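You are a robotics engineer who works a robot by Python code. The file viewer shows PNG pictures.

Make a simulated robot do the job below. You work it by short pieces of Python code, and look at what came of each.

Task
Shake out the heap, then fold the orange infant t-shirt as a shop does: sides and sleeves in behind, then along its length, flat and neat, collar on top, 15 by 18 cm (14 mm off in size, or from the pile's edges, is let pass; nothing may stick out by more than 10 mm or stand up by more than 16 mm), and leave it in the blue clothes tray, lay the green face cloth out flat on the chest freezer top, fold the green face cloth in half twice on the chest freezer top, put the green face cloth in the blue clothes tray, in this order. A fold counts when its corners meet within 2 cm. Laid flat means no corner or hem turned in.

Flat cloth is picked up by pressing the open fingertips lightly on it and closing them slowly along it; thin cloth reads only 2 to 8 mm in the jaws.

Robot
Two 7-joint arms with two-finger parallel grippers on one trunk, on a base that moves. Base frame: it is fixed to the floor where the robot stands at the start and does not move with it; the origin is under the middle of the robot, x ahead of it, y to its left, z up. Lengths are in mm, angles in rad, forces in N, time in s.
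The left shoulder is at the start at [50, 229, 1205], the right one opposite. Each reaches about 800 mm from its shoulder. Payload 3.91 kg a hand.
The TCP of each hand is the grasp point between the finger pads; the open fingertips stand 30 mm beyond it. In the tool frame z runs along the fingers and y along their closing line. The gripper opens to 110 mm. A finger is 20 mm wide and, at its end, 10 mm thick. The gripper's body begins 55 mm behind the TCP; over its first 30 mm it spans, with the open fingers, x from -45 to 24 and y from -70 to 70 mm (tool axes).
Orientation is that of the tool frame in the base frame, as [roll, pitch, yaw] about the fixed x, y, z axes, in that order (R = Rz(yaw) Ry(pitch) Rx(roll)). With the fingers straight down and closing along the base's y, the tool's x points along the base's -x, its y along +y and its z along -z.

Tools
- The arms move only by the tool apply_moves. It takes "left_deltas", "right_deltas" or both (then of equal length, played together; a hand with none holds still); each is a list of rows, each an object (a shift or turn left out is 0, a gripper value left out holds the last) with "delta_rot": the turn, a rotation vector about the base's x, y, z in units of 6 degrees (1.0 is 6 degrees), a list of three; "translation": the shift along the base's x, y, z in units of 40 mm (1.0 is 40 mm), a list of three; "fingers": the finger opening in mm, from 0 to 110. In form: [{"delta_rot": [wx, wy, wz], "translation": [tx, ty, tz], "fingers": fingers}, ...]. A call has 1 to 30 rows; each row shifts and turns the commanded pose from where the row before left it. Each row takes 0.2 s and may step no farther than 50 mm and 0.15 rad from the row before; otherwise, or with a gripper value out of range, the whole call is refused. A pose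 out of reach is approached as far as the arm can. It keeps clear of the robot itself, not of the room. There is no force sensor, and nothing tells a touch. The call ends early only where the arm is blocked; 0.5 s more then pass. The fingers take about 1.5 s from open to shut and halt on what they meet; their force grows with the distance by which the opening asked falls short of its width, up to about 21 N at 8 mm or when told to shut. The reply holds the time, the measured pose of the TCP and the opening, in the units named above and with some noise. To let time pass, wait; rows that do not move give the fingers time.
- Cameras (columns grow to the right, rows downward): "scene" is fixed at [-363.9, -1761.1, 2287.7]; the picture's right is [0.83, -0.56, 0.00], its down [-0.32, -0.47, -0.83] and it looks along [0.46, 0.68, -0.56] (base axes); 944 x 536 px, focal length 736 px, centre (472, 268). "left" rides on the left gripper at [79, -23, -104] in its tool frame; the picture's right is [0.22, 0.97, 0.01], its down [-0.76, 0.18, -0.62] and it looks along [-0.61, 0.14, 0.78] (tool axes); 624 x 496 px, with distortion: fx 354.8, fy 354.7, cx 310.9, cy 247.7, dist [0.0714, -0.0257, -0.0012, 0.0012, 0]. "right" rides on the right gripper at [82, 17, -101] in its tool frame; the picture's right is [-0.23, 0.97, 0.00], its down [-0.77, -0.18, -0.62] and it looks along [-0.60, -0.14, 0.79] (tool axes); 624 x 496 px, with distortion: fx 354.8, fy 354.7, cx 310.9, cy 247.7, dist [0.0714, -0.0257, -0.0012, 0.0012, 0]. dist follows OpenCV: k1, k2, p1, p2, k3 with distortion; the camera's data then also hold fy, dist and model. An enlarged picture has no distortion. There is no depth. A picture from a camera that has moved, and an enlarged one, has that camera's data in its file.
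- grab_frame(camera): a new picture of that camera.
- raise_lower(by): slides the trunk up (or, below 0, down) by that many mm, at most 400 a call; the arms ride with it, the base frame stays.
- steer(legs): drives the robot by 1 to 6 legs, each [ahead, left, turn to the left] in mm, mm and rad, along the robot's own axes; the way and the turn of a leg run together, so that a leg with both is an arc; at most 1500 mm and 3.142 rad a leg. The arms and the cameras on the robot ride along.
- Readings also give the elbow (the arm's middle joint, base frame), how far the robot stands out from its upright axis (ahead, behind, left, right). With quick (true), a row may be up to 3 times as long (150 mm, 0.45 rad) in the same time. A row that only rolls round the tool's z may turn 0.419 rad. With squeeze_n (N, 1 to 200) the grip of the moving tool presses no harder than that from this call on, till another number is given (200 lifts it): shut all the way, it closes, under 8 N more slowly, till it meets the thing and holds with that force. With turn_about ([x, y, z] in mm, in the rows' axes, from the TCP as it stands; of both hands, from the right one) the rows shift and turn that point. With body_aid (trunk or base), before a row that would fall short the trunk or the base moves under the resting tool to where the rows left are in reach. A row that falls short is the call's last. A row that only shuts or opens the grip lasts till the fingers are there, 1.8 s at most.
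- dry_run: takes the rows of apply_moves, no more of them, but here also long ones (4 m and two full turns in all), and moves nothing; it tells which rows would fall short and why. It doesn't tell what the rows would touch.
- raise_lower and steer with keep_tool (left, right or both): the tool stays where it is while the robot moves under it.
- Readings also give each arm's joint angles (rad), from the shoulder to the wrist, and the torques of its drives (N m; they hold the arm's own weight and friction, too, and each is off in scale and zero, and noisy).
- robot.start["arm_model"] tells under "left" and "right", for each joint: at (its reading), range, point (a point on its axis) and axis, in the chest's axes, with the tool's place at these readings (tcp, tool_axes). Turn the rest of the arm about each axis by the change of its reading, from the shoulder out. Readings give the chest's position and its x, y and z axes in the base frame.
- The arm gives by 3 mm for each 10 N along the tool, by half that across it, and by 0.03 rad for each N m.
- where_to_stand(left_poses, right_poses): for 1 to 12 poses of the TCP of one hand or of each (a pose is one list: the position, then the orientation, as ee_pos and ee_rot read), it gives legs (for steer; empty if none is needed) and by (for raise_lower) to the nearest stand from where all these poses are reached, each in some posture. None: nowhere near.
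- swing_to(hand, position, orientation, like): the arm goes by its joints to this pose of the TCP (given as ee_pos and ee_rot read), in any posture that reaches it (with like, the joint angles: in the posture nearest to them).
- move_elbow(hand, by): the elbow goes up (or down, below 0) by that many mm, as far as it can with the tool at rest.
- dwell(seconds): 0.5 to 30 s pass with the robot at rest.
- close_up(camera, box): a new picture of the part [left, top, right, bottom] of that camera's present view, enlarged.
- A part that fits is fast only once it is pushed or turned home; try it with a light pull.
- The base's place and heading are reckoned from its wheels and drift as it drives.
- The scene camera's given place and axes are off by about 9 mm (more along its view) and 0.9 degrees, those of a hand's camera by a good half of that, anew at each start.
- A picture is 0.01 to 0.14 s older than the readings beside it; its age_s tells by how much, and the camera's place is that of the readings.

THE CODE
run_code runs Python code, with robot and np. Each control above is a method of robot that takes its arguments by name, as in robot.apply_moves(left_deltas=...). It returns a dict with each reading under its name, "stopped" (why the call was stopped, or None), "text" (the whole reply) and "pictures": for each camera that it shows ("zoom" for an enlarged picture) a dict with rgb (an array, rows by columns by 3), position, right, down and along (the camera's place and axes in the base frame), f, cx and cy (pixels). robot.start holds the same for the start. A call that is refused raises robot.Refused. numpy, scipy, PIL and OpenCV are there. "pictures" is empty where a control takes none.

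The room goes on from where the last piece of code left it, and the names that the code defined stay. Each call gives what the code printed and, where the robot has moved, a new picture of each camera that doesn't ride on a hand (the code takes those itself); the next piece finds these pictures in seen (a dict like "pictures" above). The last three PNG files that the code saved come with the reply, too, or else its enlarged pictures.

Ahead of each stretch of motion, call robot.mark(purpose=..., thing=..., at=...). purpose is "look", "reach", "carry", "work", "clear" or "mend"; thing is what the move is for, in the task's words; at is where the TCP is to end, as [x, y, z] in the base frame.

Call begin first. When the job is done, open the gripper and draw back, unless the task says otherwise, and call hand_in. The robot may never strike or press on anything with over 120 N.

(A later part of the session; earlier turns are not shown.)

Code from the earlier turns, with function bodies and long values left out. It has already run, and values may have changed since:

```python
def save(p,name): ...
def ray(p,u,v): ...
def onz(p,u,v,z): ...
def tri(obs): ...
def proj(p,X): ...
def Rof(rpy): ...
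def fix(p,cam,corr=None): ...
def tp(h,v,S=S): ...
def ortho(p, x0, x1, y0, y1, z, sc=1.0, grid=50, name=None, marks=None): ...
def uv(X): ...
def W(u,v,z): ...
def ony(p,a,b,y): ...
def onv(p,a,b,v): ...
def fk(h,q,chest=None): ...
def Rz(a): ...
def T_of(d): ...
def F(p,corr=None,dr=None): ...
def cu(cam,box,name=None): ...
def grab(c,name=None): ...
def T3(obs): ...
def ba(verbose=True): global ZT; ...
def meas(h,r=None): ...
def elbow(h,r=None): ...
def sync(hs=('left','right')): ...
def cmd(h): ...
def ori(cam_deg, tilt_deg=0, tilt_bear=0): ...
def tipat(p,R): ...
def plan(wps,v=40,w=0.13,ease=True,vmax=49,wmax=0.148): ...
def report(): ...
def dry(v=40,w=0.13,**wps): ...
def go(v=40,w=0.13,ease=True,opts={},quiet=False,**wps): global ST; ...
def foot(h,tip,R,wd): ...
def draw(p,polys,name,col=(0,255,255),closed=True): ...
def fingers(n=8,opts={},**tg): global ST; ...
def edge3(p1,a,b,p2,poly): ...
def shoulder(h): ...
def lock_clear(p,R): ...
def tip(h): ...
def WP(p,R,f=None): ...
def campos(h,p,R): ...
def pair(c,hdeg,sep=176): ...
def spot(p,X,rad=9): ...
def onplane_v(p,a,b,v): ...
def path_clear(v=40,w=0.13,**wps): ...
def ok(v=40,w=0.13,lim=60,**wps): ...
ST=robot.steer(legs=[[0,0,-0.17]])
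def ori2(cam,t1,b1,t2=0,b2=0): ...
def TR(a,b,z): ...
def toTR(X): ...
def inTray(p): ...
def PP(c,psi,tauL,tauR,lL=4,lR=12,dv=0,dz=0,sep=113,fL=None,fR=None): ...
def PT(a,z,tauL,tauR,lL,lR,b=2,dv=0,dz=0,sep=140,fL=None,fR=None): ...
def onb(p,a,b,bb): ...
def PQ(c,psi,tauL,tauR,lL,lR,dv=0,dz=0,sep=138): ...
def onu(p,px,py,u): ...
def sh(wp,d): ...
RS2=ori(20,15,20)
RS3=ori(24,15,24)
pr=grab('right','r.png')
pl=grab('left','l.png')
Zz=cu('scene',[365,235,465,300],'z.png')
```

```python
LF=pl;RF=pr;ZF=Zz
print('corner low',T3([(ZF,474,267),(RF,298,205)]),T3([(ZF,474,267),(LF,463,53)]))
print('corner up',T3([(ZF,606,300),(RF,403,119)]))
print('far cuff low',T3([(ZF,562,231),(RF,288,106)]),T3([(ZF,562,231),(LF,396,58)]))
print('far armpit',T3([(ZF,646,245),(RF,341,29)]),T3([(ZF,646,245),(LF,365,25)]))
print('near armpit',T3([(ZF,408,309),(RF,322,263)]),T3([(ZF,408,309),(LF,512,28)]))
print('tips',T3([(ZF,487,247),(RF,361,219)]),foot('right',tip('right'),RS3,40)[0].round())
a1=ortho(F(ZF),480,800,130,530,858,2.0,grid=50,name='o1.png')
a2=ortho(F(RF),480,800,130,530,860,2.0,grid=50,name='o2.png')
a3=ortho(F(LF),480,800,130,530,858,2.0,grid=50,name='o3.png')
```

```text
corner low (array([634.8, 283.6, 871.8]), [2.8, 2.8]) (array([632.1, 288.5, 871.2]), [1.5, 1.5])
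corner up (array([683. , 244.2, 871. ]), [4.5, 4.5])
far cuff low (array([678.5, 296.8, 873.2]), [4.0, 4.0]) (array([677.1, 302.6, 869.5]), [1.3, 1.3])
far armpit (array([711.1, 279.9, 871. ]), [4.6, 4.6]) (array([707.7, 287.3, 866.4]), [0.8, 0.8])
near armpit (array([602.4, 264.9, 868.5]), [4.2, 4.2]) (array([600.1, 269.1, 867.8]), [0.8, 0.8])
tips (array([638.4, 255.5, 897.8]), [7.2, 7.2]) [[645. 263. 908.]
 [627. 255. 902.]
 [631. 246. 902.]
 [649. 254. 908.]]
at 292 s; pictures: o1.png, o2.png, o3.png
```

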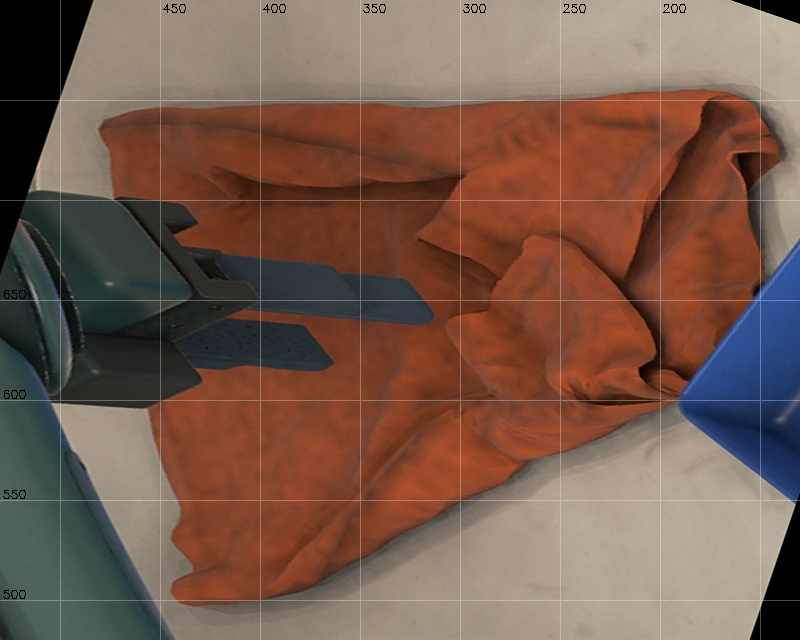

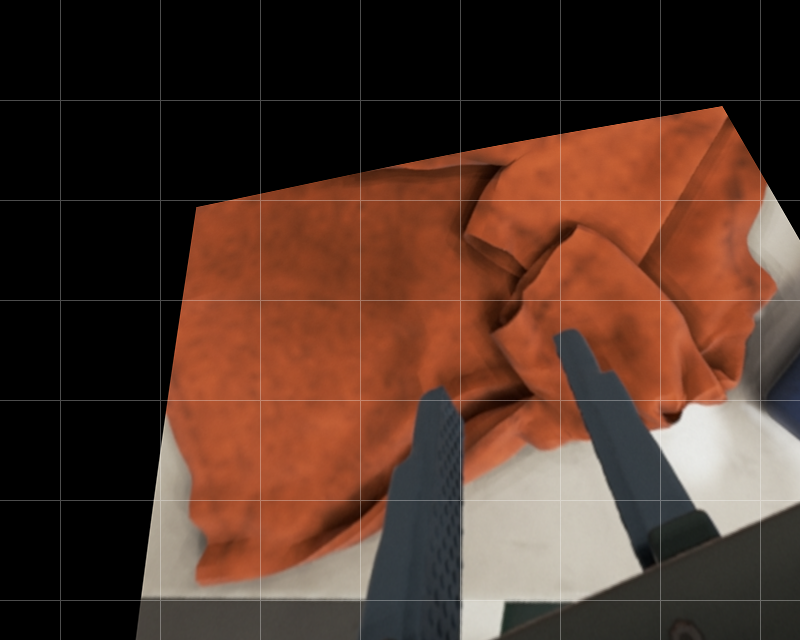

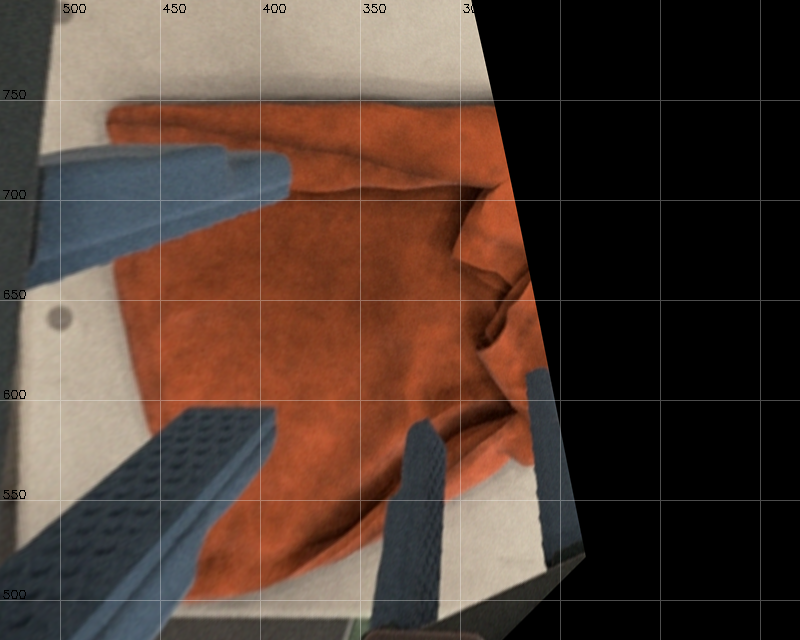

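```python
RLf=ori2(-86,15,94,3,184); RRn=ori2(94,28,94,3,4)
pL=[WP((732,400,950),ori2(-88,10,92,6,182),40),WP((737,450,885),RLf,38)]
pR=[WP((570,345,925),ori2(62,22,70,0,0),40),WP((518,408,888),RRn,38)]
if ok(left=pL,right=pR,v=34,w=0.14):
    robot.mark(purpose='mend',thing='hem flaps of the orange t-shirt',at=W(737,445,914).tolist())
    go(left=pL,right=pR,v=34,w=0.14)
    pl=grab('left'); pr=grab('right')
    draw(pl,foot('left',(737,455,852),RLf,38),'l.png'); draw(pr,foot('right',(517,417,857),RRn,38),'r.png')
    Zz=cu('scene',[355,225,465,300],'z.png')
```

```text
locker clearance 91; 10 rows: every row is in reach
left tcp [738.7 442.5 915.4] err [-0.4  0.1  1.5] rot 0.004 w 38.7 elb [ 474.  444. 1201.] q [1.6, 0.311, -2.19, 0.754, -1.323, 1.328, -1.18] tq [16.79, 0.03, 3.32, -3.08, -0.26, 0.1, 0.1]
right tcp [517.2 394.2 914.1] err [-0.3  0.3 -0.3] rot 0.003 w 38.3 elb [ 503.   20. 1178.] q [1.506, -0.307, -1.923, 1.199, -1.555, 0.749, -0.012] tq [12.58, 0.13, 6.42, -0.3, -0.08, -0.61, -0.08]
t 294.3 chest z 1204.0
at 294 s; pictures: scene, l.png, r.png, z.png
```

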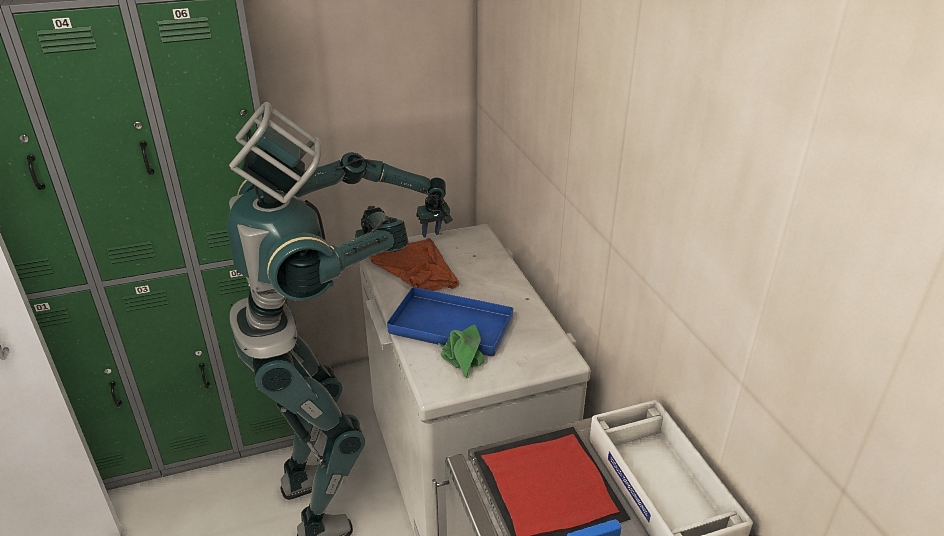

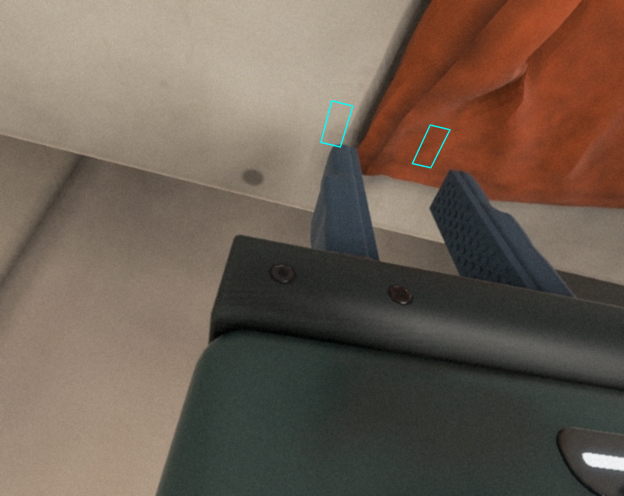

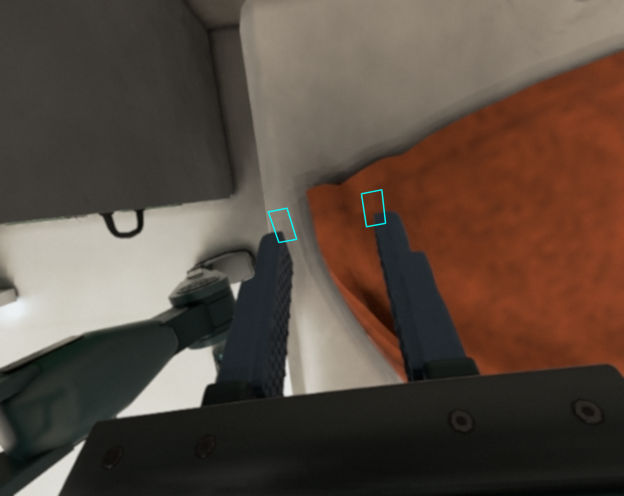

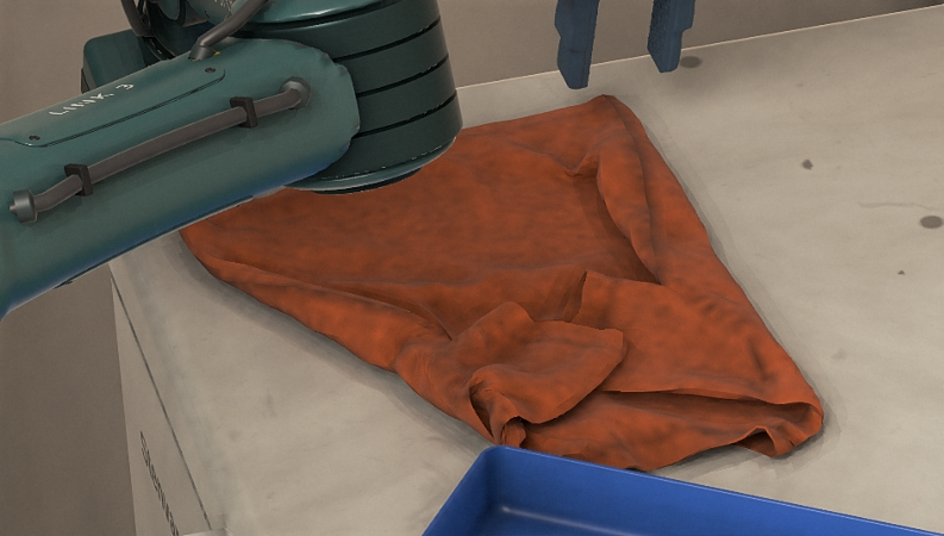

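```python
go(left=[WP((737,452,864),RLf,38),WP((737,452,851.5),RLf,38)],right=[WP((519,411,869),RRn,38),WP((519,411,857),RRn,38)],v=[18,9],quiet=True)
fingers(7,left=0,right=0)
RLe=ori2(-80,20,94,10,184)
pL=[WP((728,450,884),ori2(-85,16,94,4,184)),WP((695,444,908),ori2(-83,18,94,7,184)),WP((662,438,893),RLe),WP((650,436,874),RLe)]
if ST['left_gripper_width']>1 and ok(left=pL,v=20):
    go(left=pL,v=20)
pl=grab('left','l.png'); pr=grab('right','r.png'); Zz=cu('scene',[355,225,465,300],'z.png')
```

```text
left tcp [738.4 444.2 881.3] err [-0.7 -0.2  0.9] rot 0.004 w 2.2 elb [ 476.  435. 1177.] q [1.52, 0.279, -2.187, 0.672, -1.33, 1.286, -1.206] tq [17.3, 0.34, 3.15, -3.0, -0.28, 0.13, 0.11]
right tcp [518.3 396.3 883.6] err [-0.2 -0.5  0.2] rot 0.003 w 2.4 elb [ 497.   26. 1158.] q [1.436, -0.33, -1.96, 1.134, -1.576, 0.712, -0.042] tq [12.08, -0.63, 6.28, -0.01, 0.12, -0.41, -0.12]
t 298.5 chest z 1204.0
locker clearance 77; 8 rows: every row is in reach
left tcp [655.7 426.3 902.1] err [-0.1  0.1  0.4] rot 0.003 w 2.2 elb [ 454.  486. 1215.] q [1.651, 0.456, -2.178, 1.196, -1.447, 1.428, -0.794] tq [15.57, 0.27, 5.04, -2.38, -0.15, 0.31, 0.08]
right tcp [518.4 396.3 883.7] err [-0.1 -0.5  0.3] rot 0.003 w 2.4 elb [ 497.   25. 1158.] q [1.438, -0.33, -1.958, 1.134, -1.574, 0.712, -0.042] tq [12.08, -1.44, 6.15, -0.29, 0.01, -0.58, -0.12]
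t 300.5 chest z 1203.2
at 301 s; pictures: scene, l.png, r.png, z.png
```

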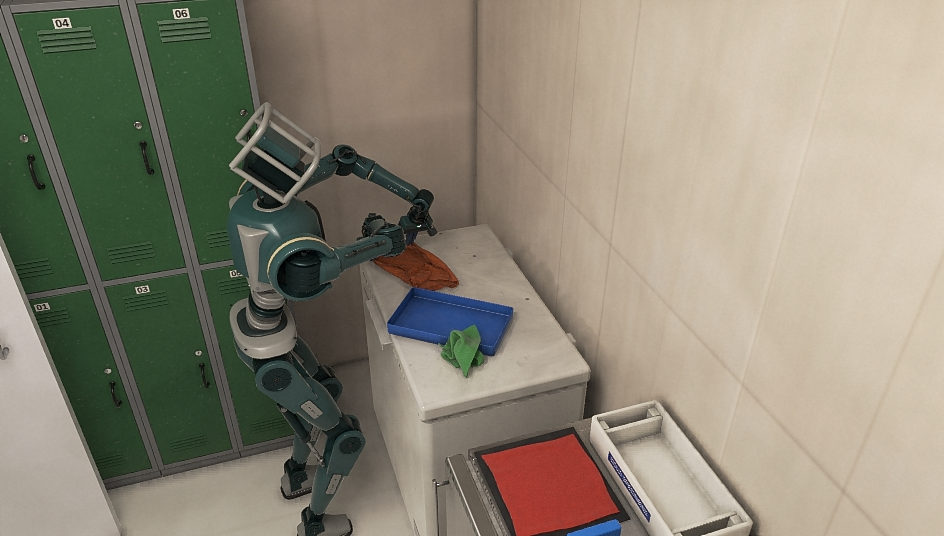

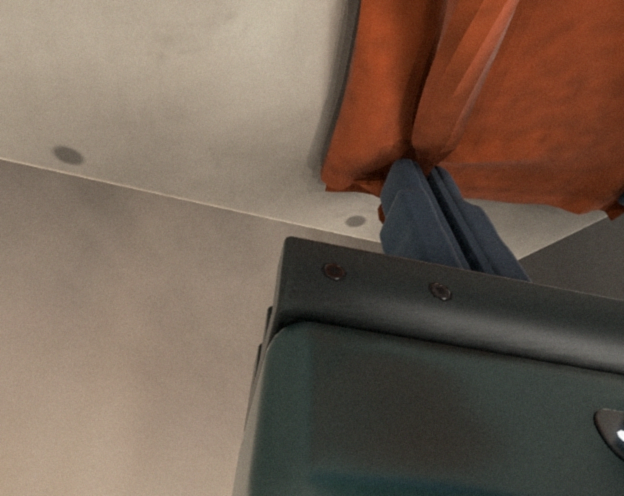

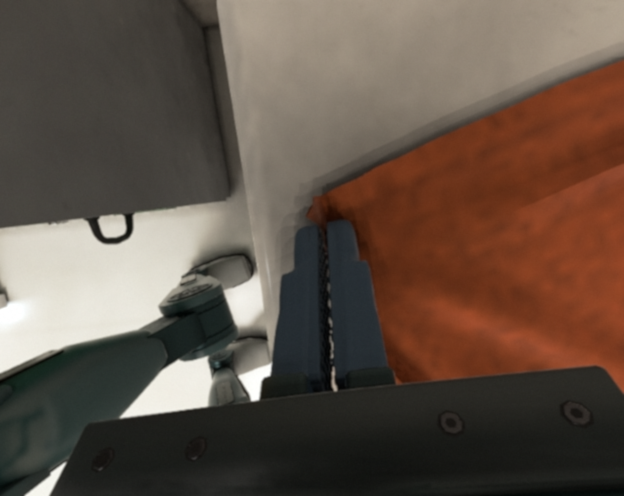

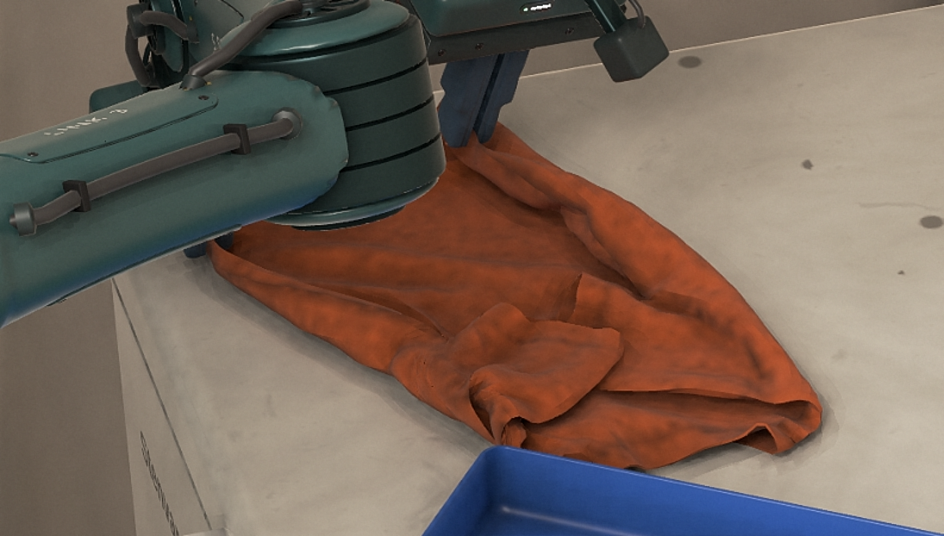

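```python
a1=ortho(F(Zz),480,800,130,530,858,2.0,grid=50,name='o1.png')
a3=ortho(F(pl),480,800,130,530,855,2.0,grid=50,name='o3.png')
```

```text
at 301 s; pictures: o1.png, o3.png
```

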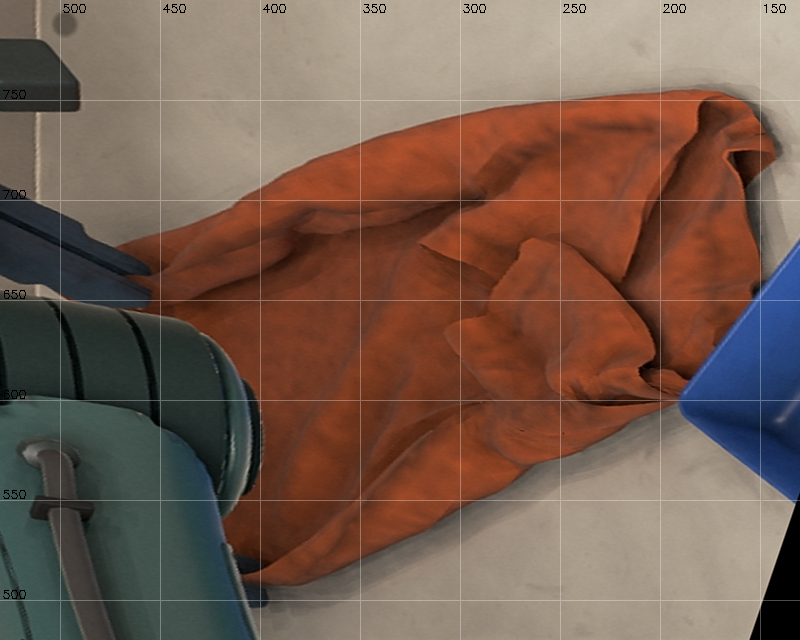

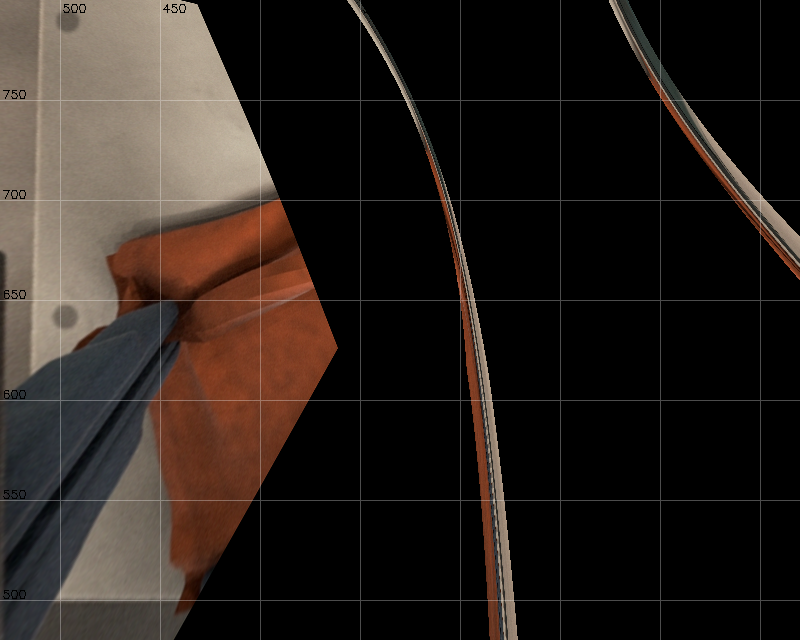

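```python
RLc=ori2(-62,12,110,8,200)
p1=[WP((650,446,864),RLe)]
p2=[WP((644,446,863),RLe,26),WP((622,443,863),RLe,30),WP((625,438,895),RLe,34),WP((690,330,960),ori2(-80,10,100,8,190),36)]
if ok(left=p1+p2,v=[10,8,14,25,36]):
    go(left=p1,v=10,quiet=True)
    go(left=p2,v=[4,14,25,36])
pl=grab('left','l.png'); Zz=cu('scene',[355,225,465,300],'z.png'); a1=ortho(F(pl),480,800,130,530,858,2.0,grid=50,name='o1.png')
```

```text
locker clearance 68; 10 rows: every row is in reach
left tcp [695.4 325.1 990.1] err [ 0.4 -0.5  0.8] rot 0.003 w 35.9 elb [ 472.  443. 1241.] q [1.724, 0.311, -1.986, 1.059, -1.285, 1.548, -0.812] tq [16.63, -0.42, 4.94, -2.09, -0.14, 0.2, 0.1]
right tcp [518.4 396.3 883.7] err [-0.1 -0.5  0.3] rot 0.003 w 2.4 elb [ 497.   26. 1158.] q [1.438, -0.33, -1.958, 1.134, -1.574, 0.712, -0.042] tq [11.73, -0.76, 6.18, -0.27, 0.01, -0.6, -0.12]
t 304.2 chest z 1203.2
at 304 s; pictures: scene, l.png, z.png, o1.png
```

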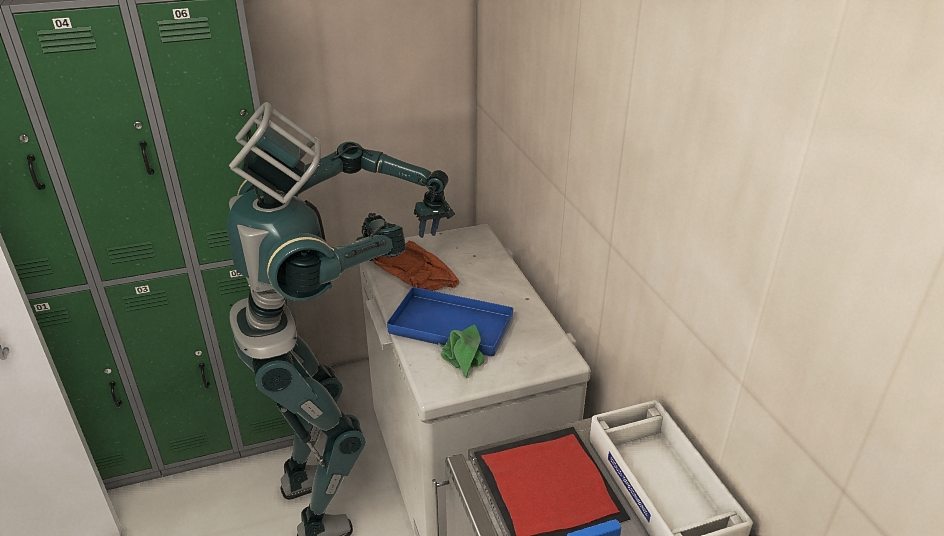

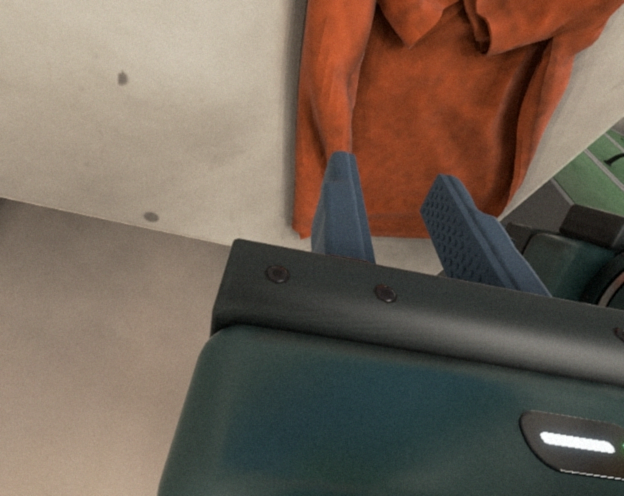

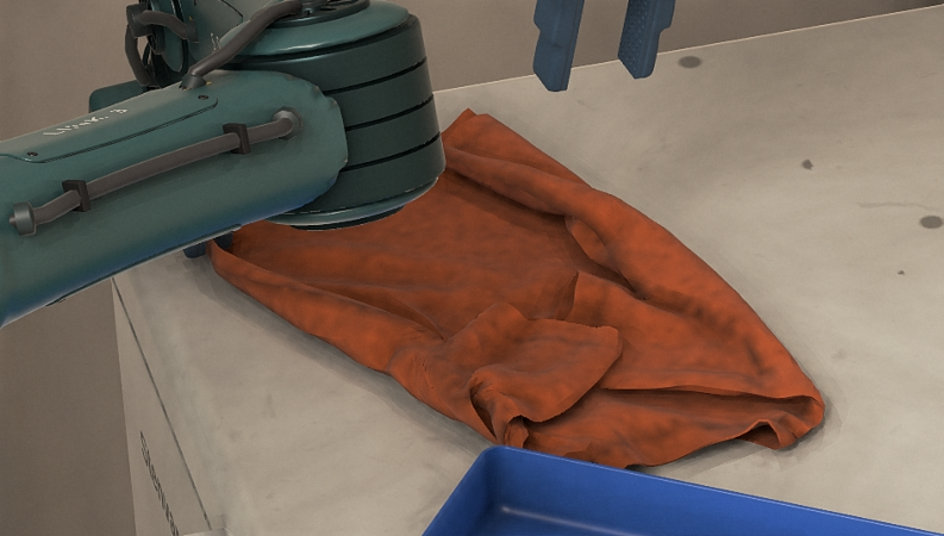

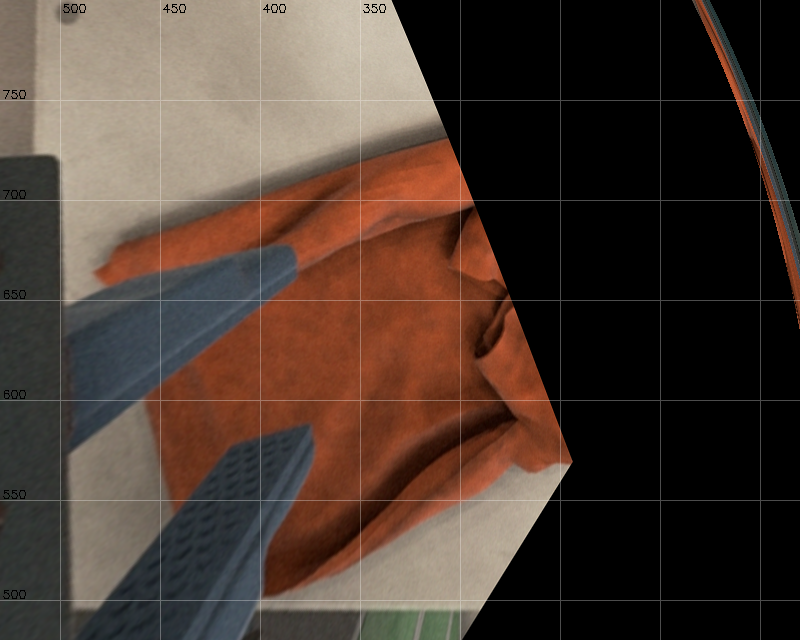

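```python
RLa_=ori2(-76,10,104,0,0)
pL=[WP((735,385,905),RLa_,90),WP((742,398,872),RLa_,96),WP((742,398,858),RLa_,96)]
pR=[WP((530,414,888),ori2(96,30,94,3,4)),WP((565,424,912),ori2(98,35,94,5,4)),WP((602,432,900),ori2(100,40,92,8,4)),WP((620,435,876),ori2(102,42,92,10,4))]
hold=lambda h,n:[(None,None,None)]*n
print(ok(left=pL+hold('l',4),right=hold('r',3)+pR,v=20))
```

```text
locker clearance 93; 16 rows: every row is in reach
True
at 304 s; pictures: scene
```

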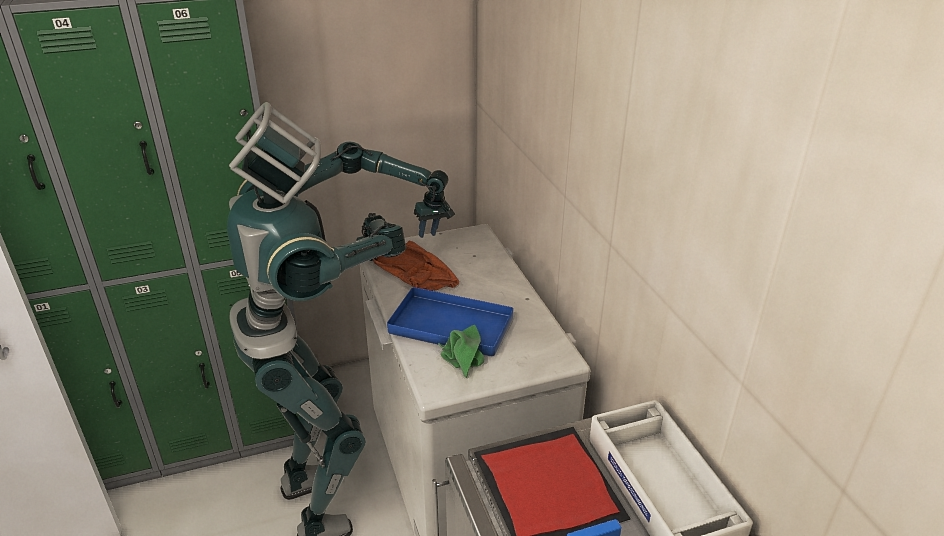

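```python
pL[-1]=WP((742,398,856),RLa_,96)
go(left=pL,v=[22,22,10],quiet=True)
go(right=pR,v=18)
pl=grab('left','l.png'); pr=grab('right','r.png'); Zz=cu('scene',[355,225,465,300],'z.png')
```

```text
left tcp [743.5 392.6 886.7] err [ 0.3 -0.3  1.2] rot 0.002 w 95.7 elb [ 477.  431. 1176.] q [1.515, 0.265, -2.063, 0.73, -1.368, 1.295, -0.965] tq [16.91, -0.3, 3.58, -2.57, -0.22, 0.1, 0.11]
right tcp [615.7 414.8 897. ] err [-0.2  0.1 -0.8] rot 0.005 w 2.4 elb [ 495.   15. 1123.] q [1.312, -0.293, -1.826, 0.867, -1.538, 0.522, -0.559] tq [13.97, -2.69, 5.52, 0.39, -0.03, -0.86, -0.1]
t 308.9 chest z 1202.9
at 309 s; pictures: scene, l.png, r.png, z.png
```

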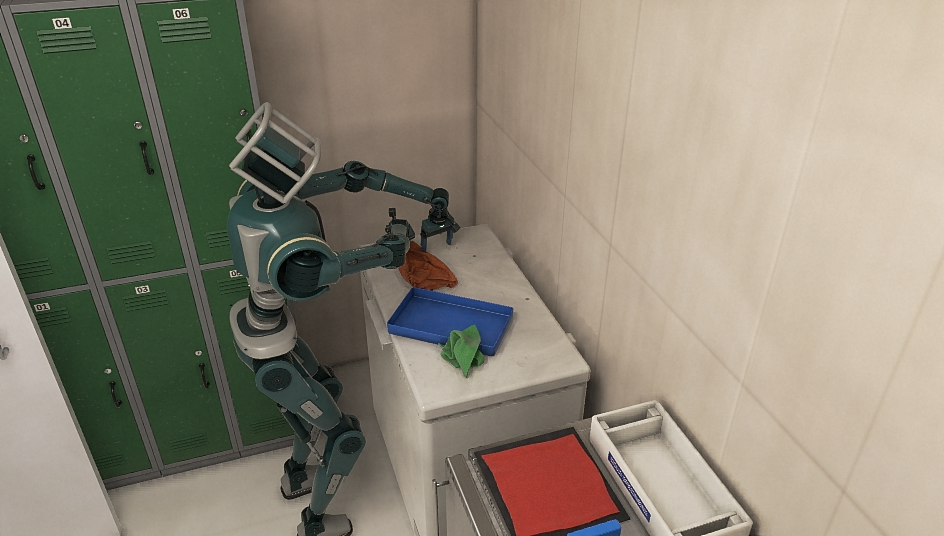

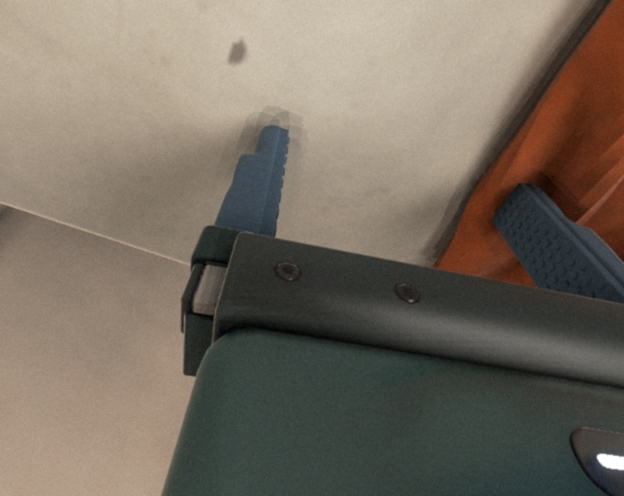

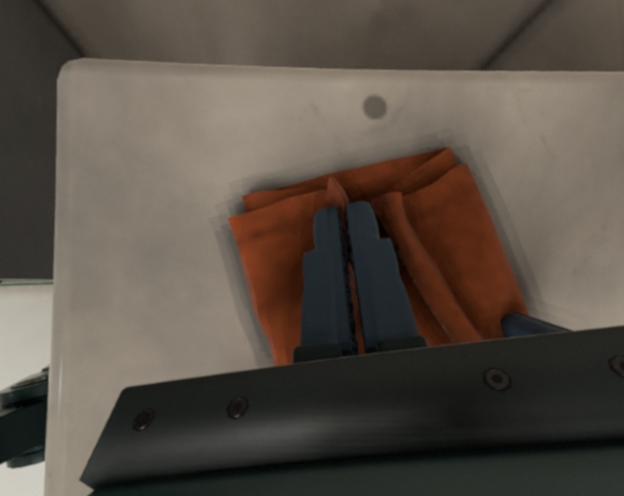

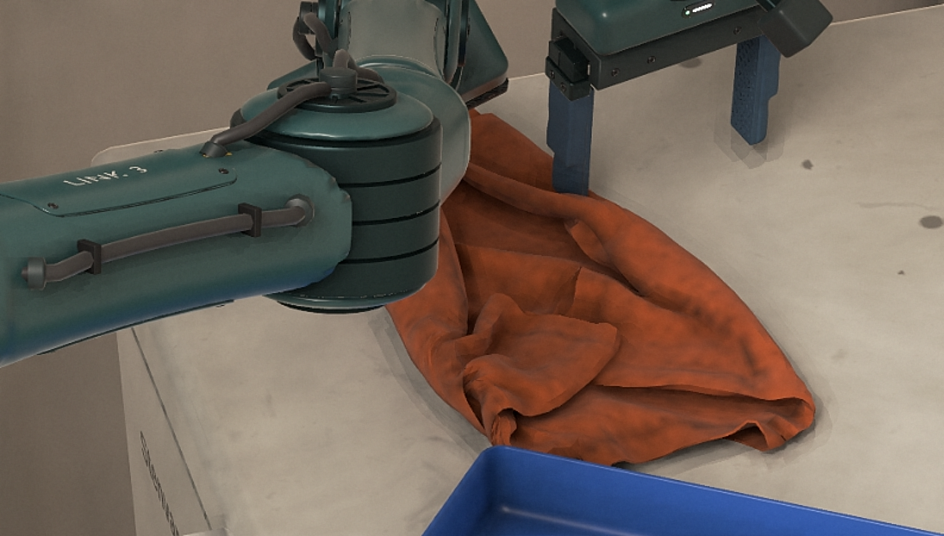

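```python
a3=ortho(F(pr),480,800,330,530,856,2.0,grid=50,name='o3.png')
a1=ortho(F(Zz),480,800,130,530,858,2.0,grid=50,name='o1.png')
```

```text
at 309 s; pictures: o3.png, o1.png
```

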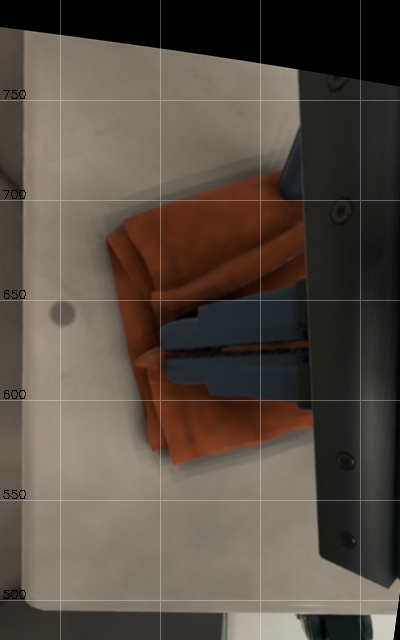

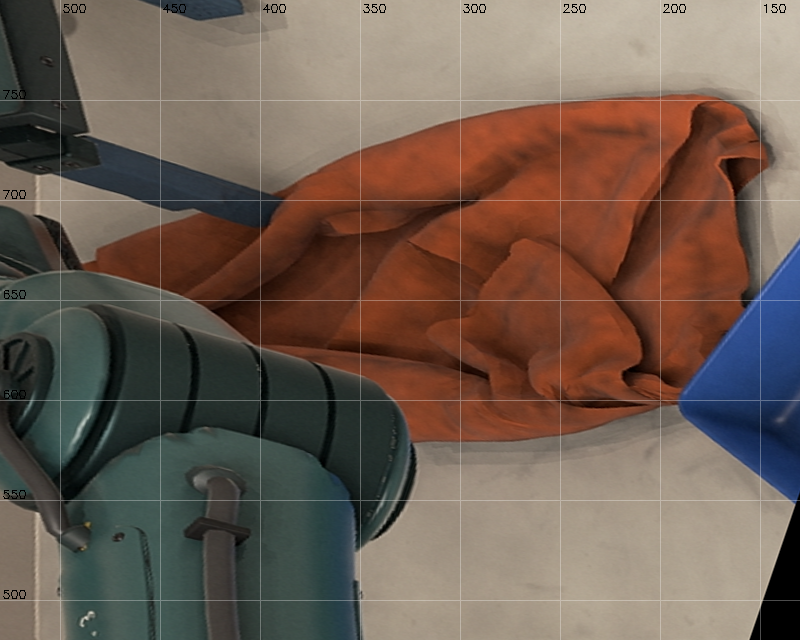

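```python
RRe=ori2(102,42,92,10,4)
p1=[WP((619,441,868),RRe)]
p2=[WP((626,442,868),RRe,16),WP((636,441,874),RRe,18),WP((636,425,910),ori2(100,38,92,10,4),24),WP((575,270,960),ori2(98,18,92,10,4),36)]
pL=[(None,None,None),(None,None,None),WP((744,392,900),RLa_,70),WP((715,262,1030),ori2(-78,0,104,6,190),36)]
if ok(right=p1+p2,left=[(None,None,None)]+pL,v=[10,8,8,25,36]):
    go(right=p1,v=10,quiet=True)
    go(right=p2,left=pL,v=[4,8,25,36])
pl=grab('left','l.png'); pr=grab('right','r.png'); Zz=cu('scene',[355,225,465,300],'z.png')
```

```text
locker clearance 95; 12 rows: every row is in reach
left tcp [ 717.8  262.1 1060.8] err [-0.2 -0.4  1. ] rot 0.004 w 36.1 elb [ 476.  414. 1268.] q [1.806, 0.216, -1.901, 0.946, -1.152, 1.564, -0.78] tq [16.24, 0.4, 5.37, -2.49, 0.04, 0.09, 0.07]
right tcp [570.1 259.7 987.9] err [-0.1 -0.7 -0.1] rot 0.004 w 36.3 elb [ 528.  -84. 1267.] q [1.803, 0.042, -1.936, 1.63, -1.569, 0.901, 0.005] tq [12.42, 1.09, 7.1, -1.63, -0.05, -0.36, -0.16]
t 312.5 chest z 1202.3
at 312 s; pictures: scene, l.png, r.png, z.png
```

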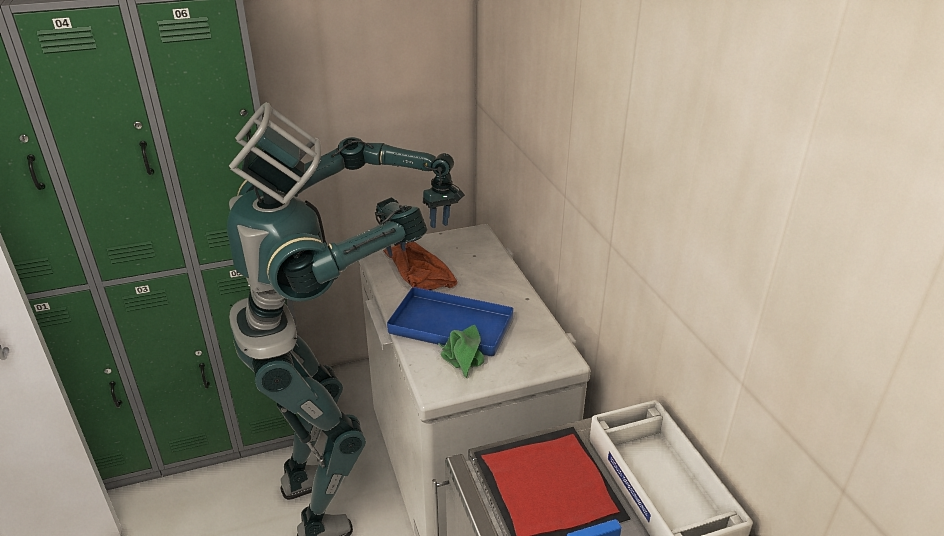

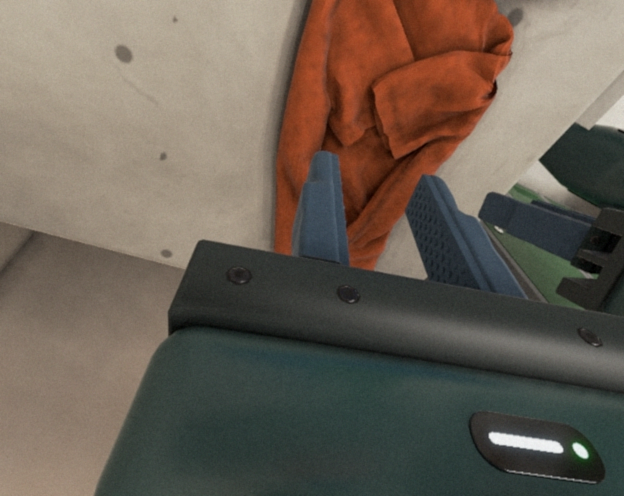

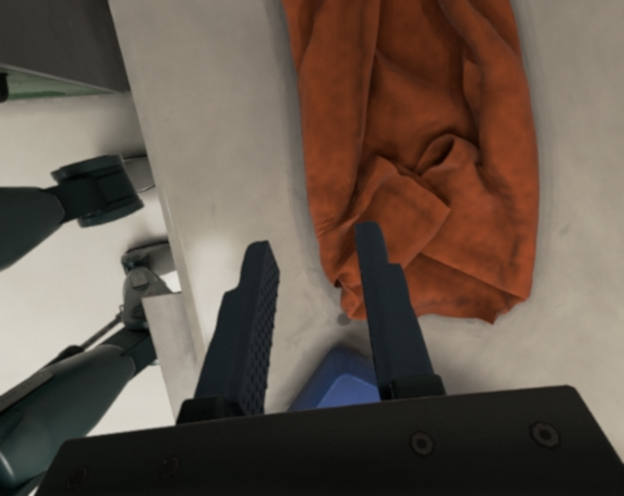

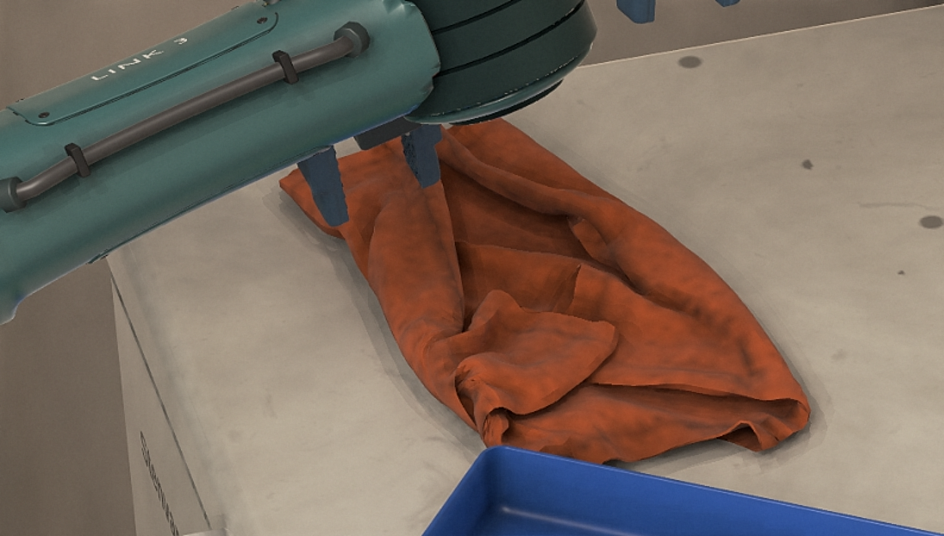

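```python
LF=pl;RF=pr;ZF=Zz
a1=ortho(F(ZF),520,800,120,520,858,2.2,grid=50,name='o1.png')
a2=ortho(F(RF),520,800,120,520,858,2.2,grid=50,name='o2.png')
a3=ortho(F(LF),520,800,120,520,858,2.2,grid=50,name='o3.png')
```

```text
at 312 s; pictures: o1.png, o2.png, o3.png
```

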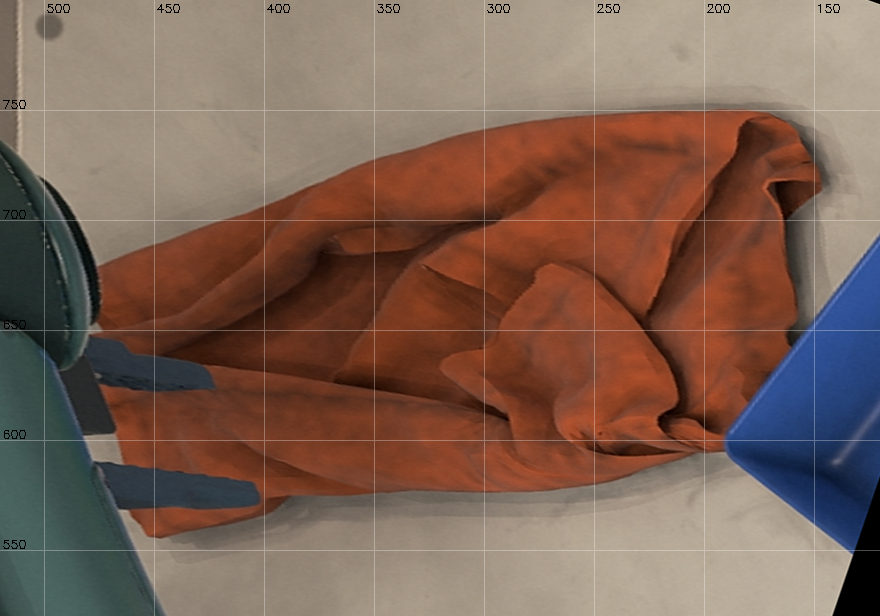

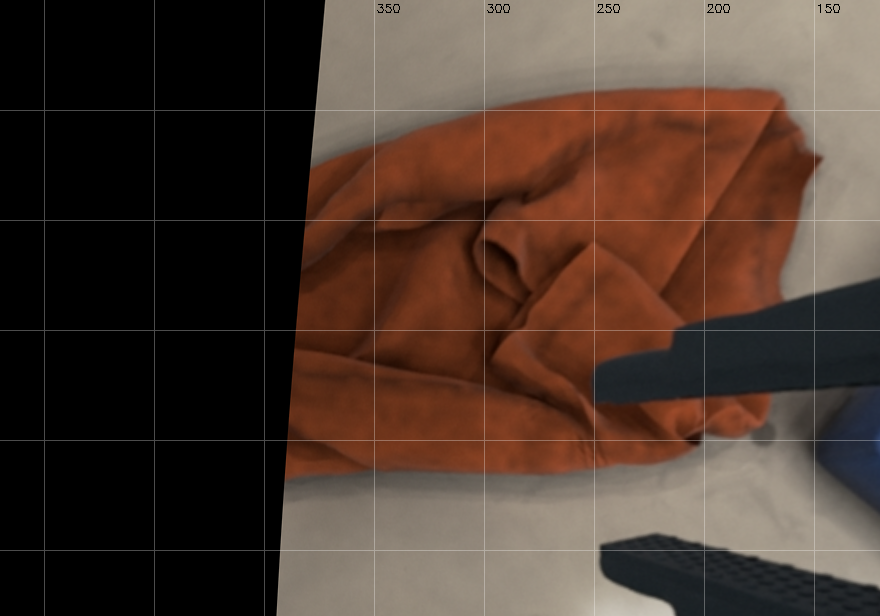

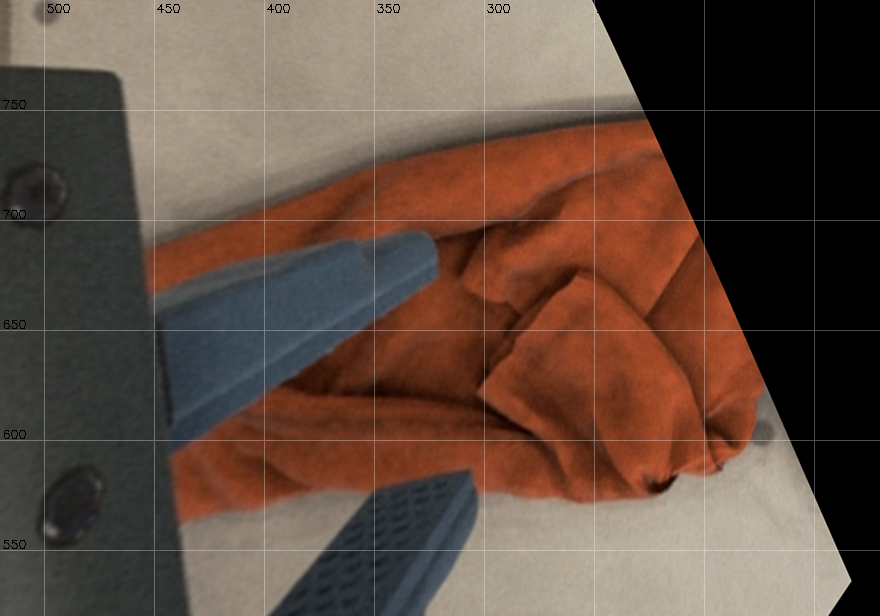

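```python
Lz=cu('left',[315,20,515,180],'lz.png'); Rz_=cu('right',[320,110,520,270],'rz.png'); Zz=cu('scene',[400,255,450,287],'z.png')
```

```text
at 312 s; pictures: lz.png, rz.png, z.png
```

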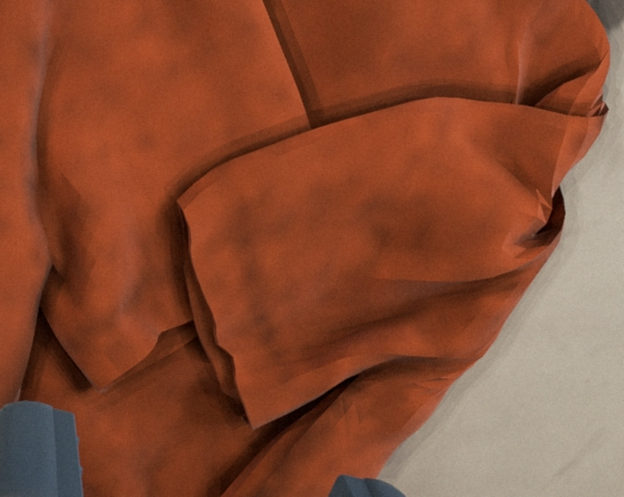

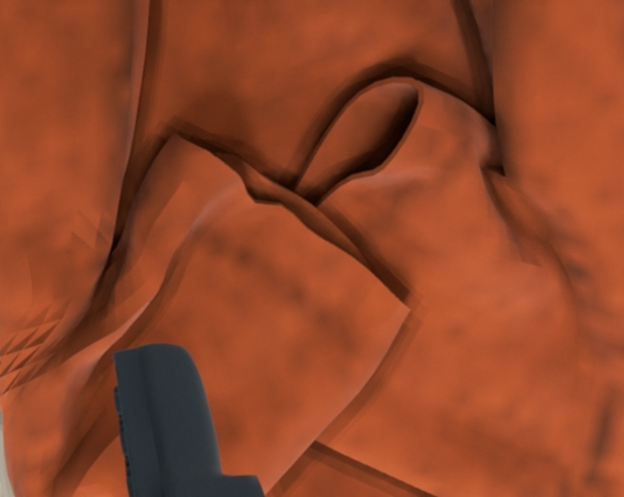

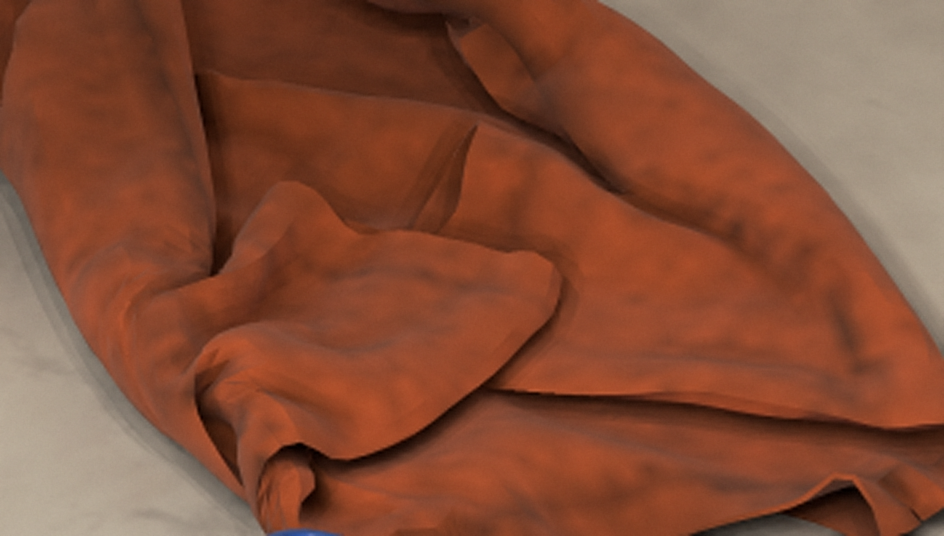

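```python
P=dict(low=((252,428),(177,131),(287,181)),up=((178,202),(410,309),(545,256)),cross=((311,128),(318,442),(487,388)),farlow=((97,388),(415,88),(478,125)),cuffx=((193,322),(318,203),(440,233)))
for k,(l_,r_,s_) in P.items():
    a,b,c=T3([(Lz,*l_),(Zz,*s_)]),T3([(Rz_,*r_),(Zz,*s_)]),T3([(Lz,*l_),(Rz_,*r_)])
    print(k,'L+S',a,'| R+S',b,'| L+R',c[0],'| right frame at z', onz(F(Rz_),*r_,a[0][2]+2).round(1))
```

```text
low L+S (array([629.4, 299.2, 872.1]), [0.5, 0.5]) | R+S (array([630.5, 300. , 871.3]), [0.5, 0.5]) | L+R [630.  299.6 873.6] | right frame at z [630.2 300.2 874.1]
up L+S (array([677.9, 256.8, 867.4]), [2.2, 2.2]) | R+S (array([678.7, 254.8, 872.2]), [3.8, 3.8]) | L+R [682.2 254.8 873.6] | right frame at z [684.5 253.8 869.4]
cross L+S (array([654.4, 228. , 857.7]), [0.1, 0.1]) | R+S (array([658.2, 223. , 863.7]), [5.8, 5.8]) | L+R [660.7 226.5 873.1] | right frame at z [666.3 220.7 859.7]
farlow L+S (array([675.8, 307.1, 871.4]), [0.5, 0.5]) | R+S (array([677.2, 303.1, 876.3]), [3.5, 3.5]) | L+R [679.3 303.6 879.9] | right frame at z [682.6 303.  873.4]
cuffx L+S (array([658.5, 281.5, 863.4]), [0.6, 0.6]) | R+S (array([661.4, 280.1, 865.1]), [2.9, 2.9]) | L+R [661.5 280.5 871.3] | right frame at z [664.4 280.1 865.4]
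at 312 s; pictures: none, as the robot has not moved
```

```python
RLs_=ori(-45,40,-135); RRs_=ori2(99,12,99,6,9)
print(RLs_.round(2))
tL=np.array([631,285,869.])
pL=[WP((690,320,950),ori(-58,22,-140),26),WP(tL+[26,26,22],RLs_,26)]
pR=[WP((592,215,925),ori2(99,14,95,8,6),38),WP((602,194,895),RRs_,38)]
if ok(left=pL,right=pR,v=30,w=0.13):
    robot.mark(purpose='mend',thing='near sleeve of the orange t-shirt',at=W(671,325,914).tolist())
    go(left=pL,right=pR,v=30,w=0.13)
    pl=grab('left'); pr=grab('right')
    draw(pl,foot('left',tL,RLs_,26),'l.png'); draw(pr,foot('right',(604,190,856),RRs_,38),'r.png')
    Zz=cu('scene',[375,235,465,295],'z.png')
```

```text
[[ 0.71 -0.54 -0.45]
 [-0.71 -0.54 -0.45]
 [-0.    0.64 -0.77]]
locker clearance 91; 8 rows: every row is in reach
left tcp [671.2 324.3 915.1] err [ 0.5 -0.3  1.1] rot 0.007 w 26.0 elb [ 470.  437. 1145.] q [1.395, 0.295, -1.815, 0.553, -0.848, 1.71, -0.668] tq [16.44, 0.05, 3.69, -0.85, 0.42, 0.34, 0.08]
right tcp [599.6 186.2 924. ] err [-0.3 -1.2 -0.2] rot 0.006 w 38.5 elb [ 536. -127. 1230.] q [1.688, 0.18, -2.014, 1.595, -1.518, 0.916, -0.236] tq [13.78, 1.0, 6.59, -0.82, -0.06, -0.43, -0.08]
t 314.5 chest z 1202.3
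at 314 s; pictures: scene, l.png, r.png, z.png
```

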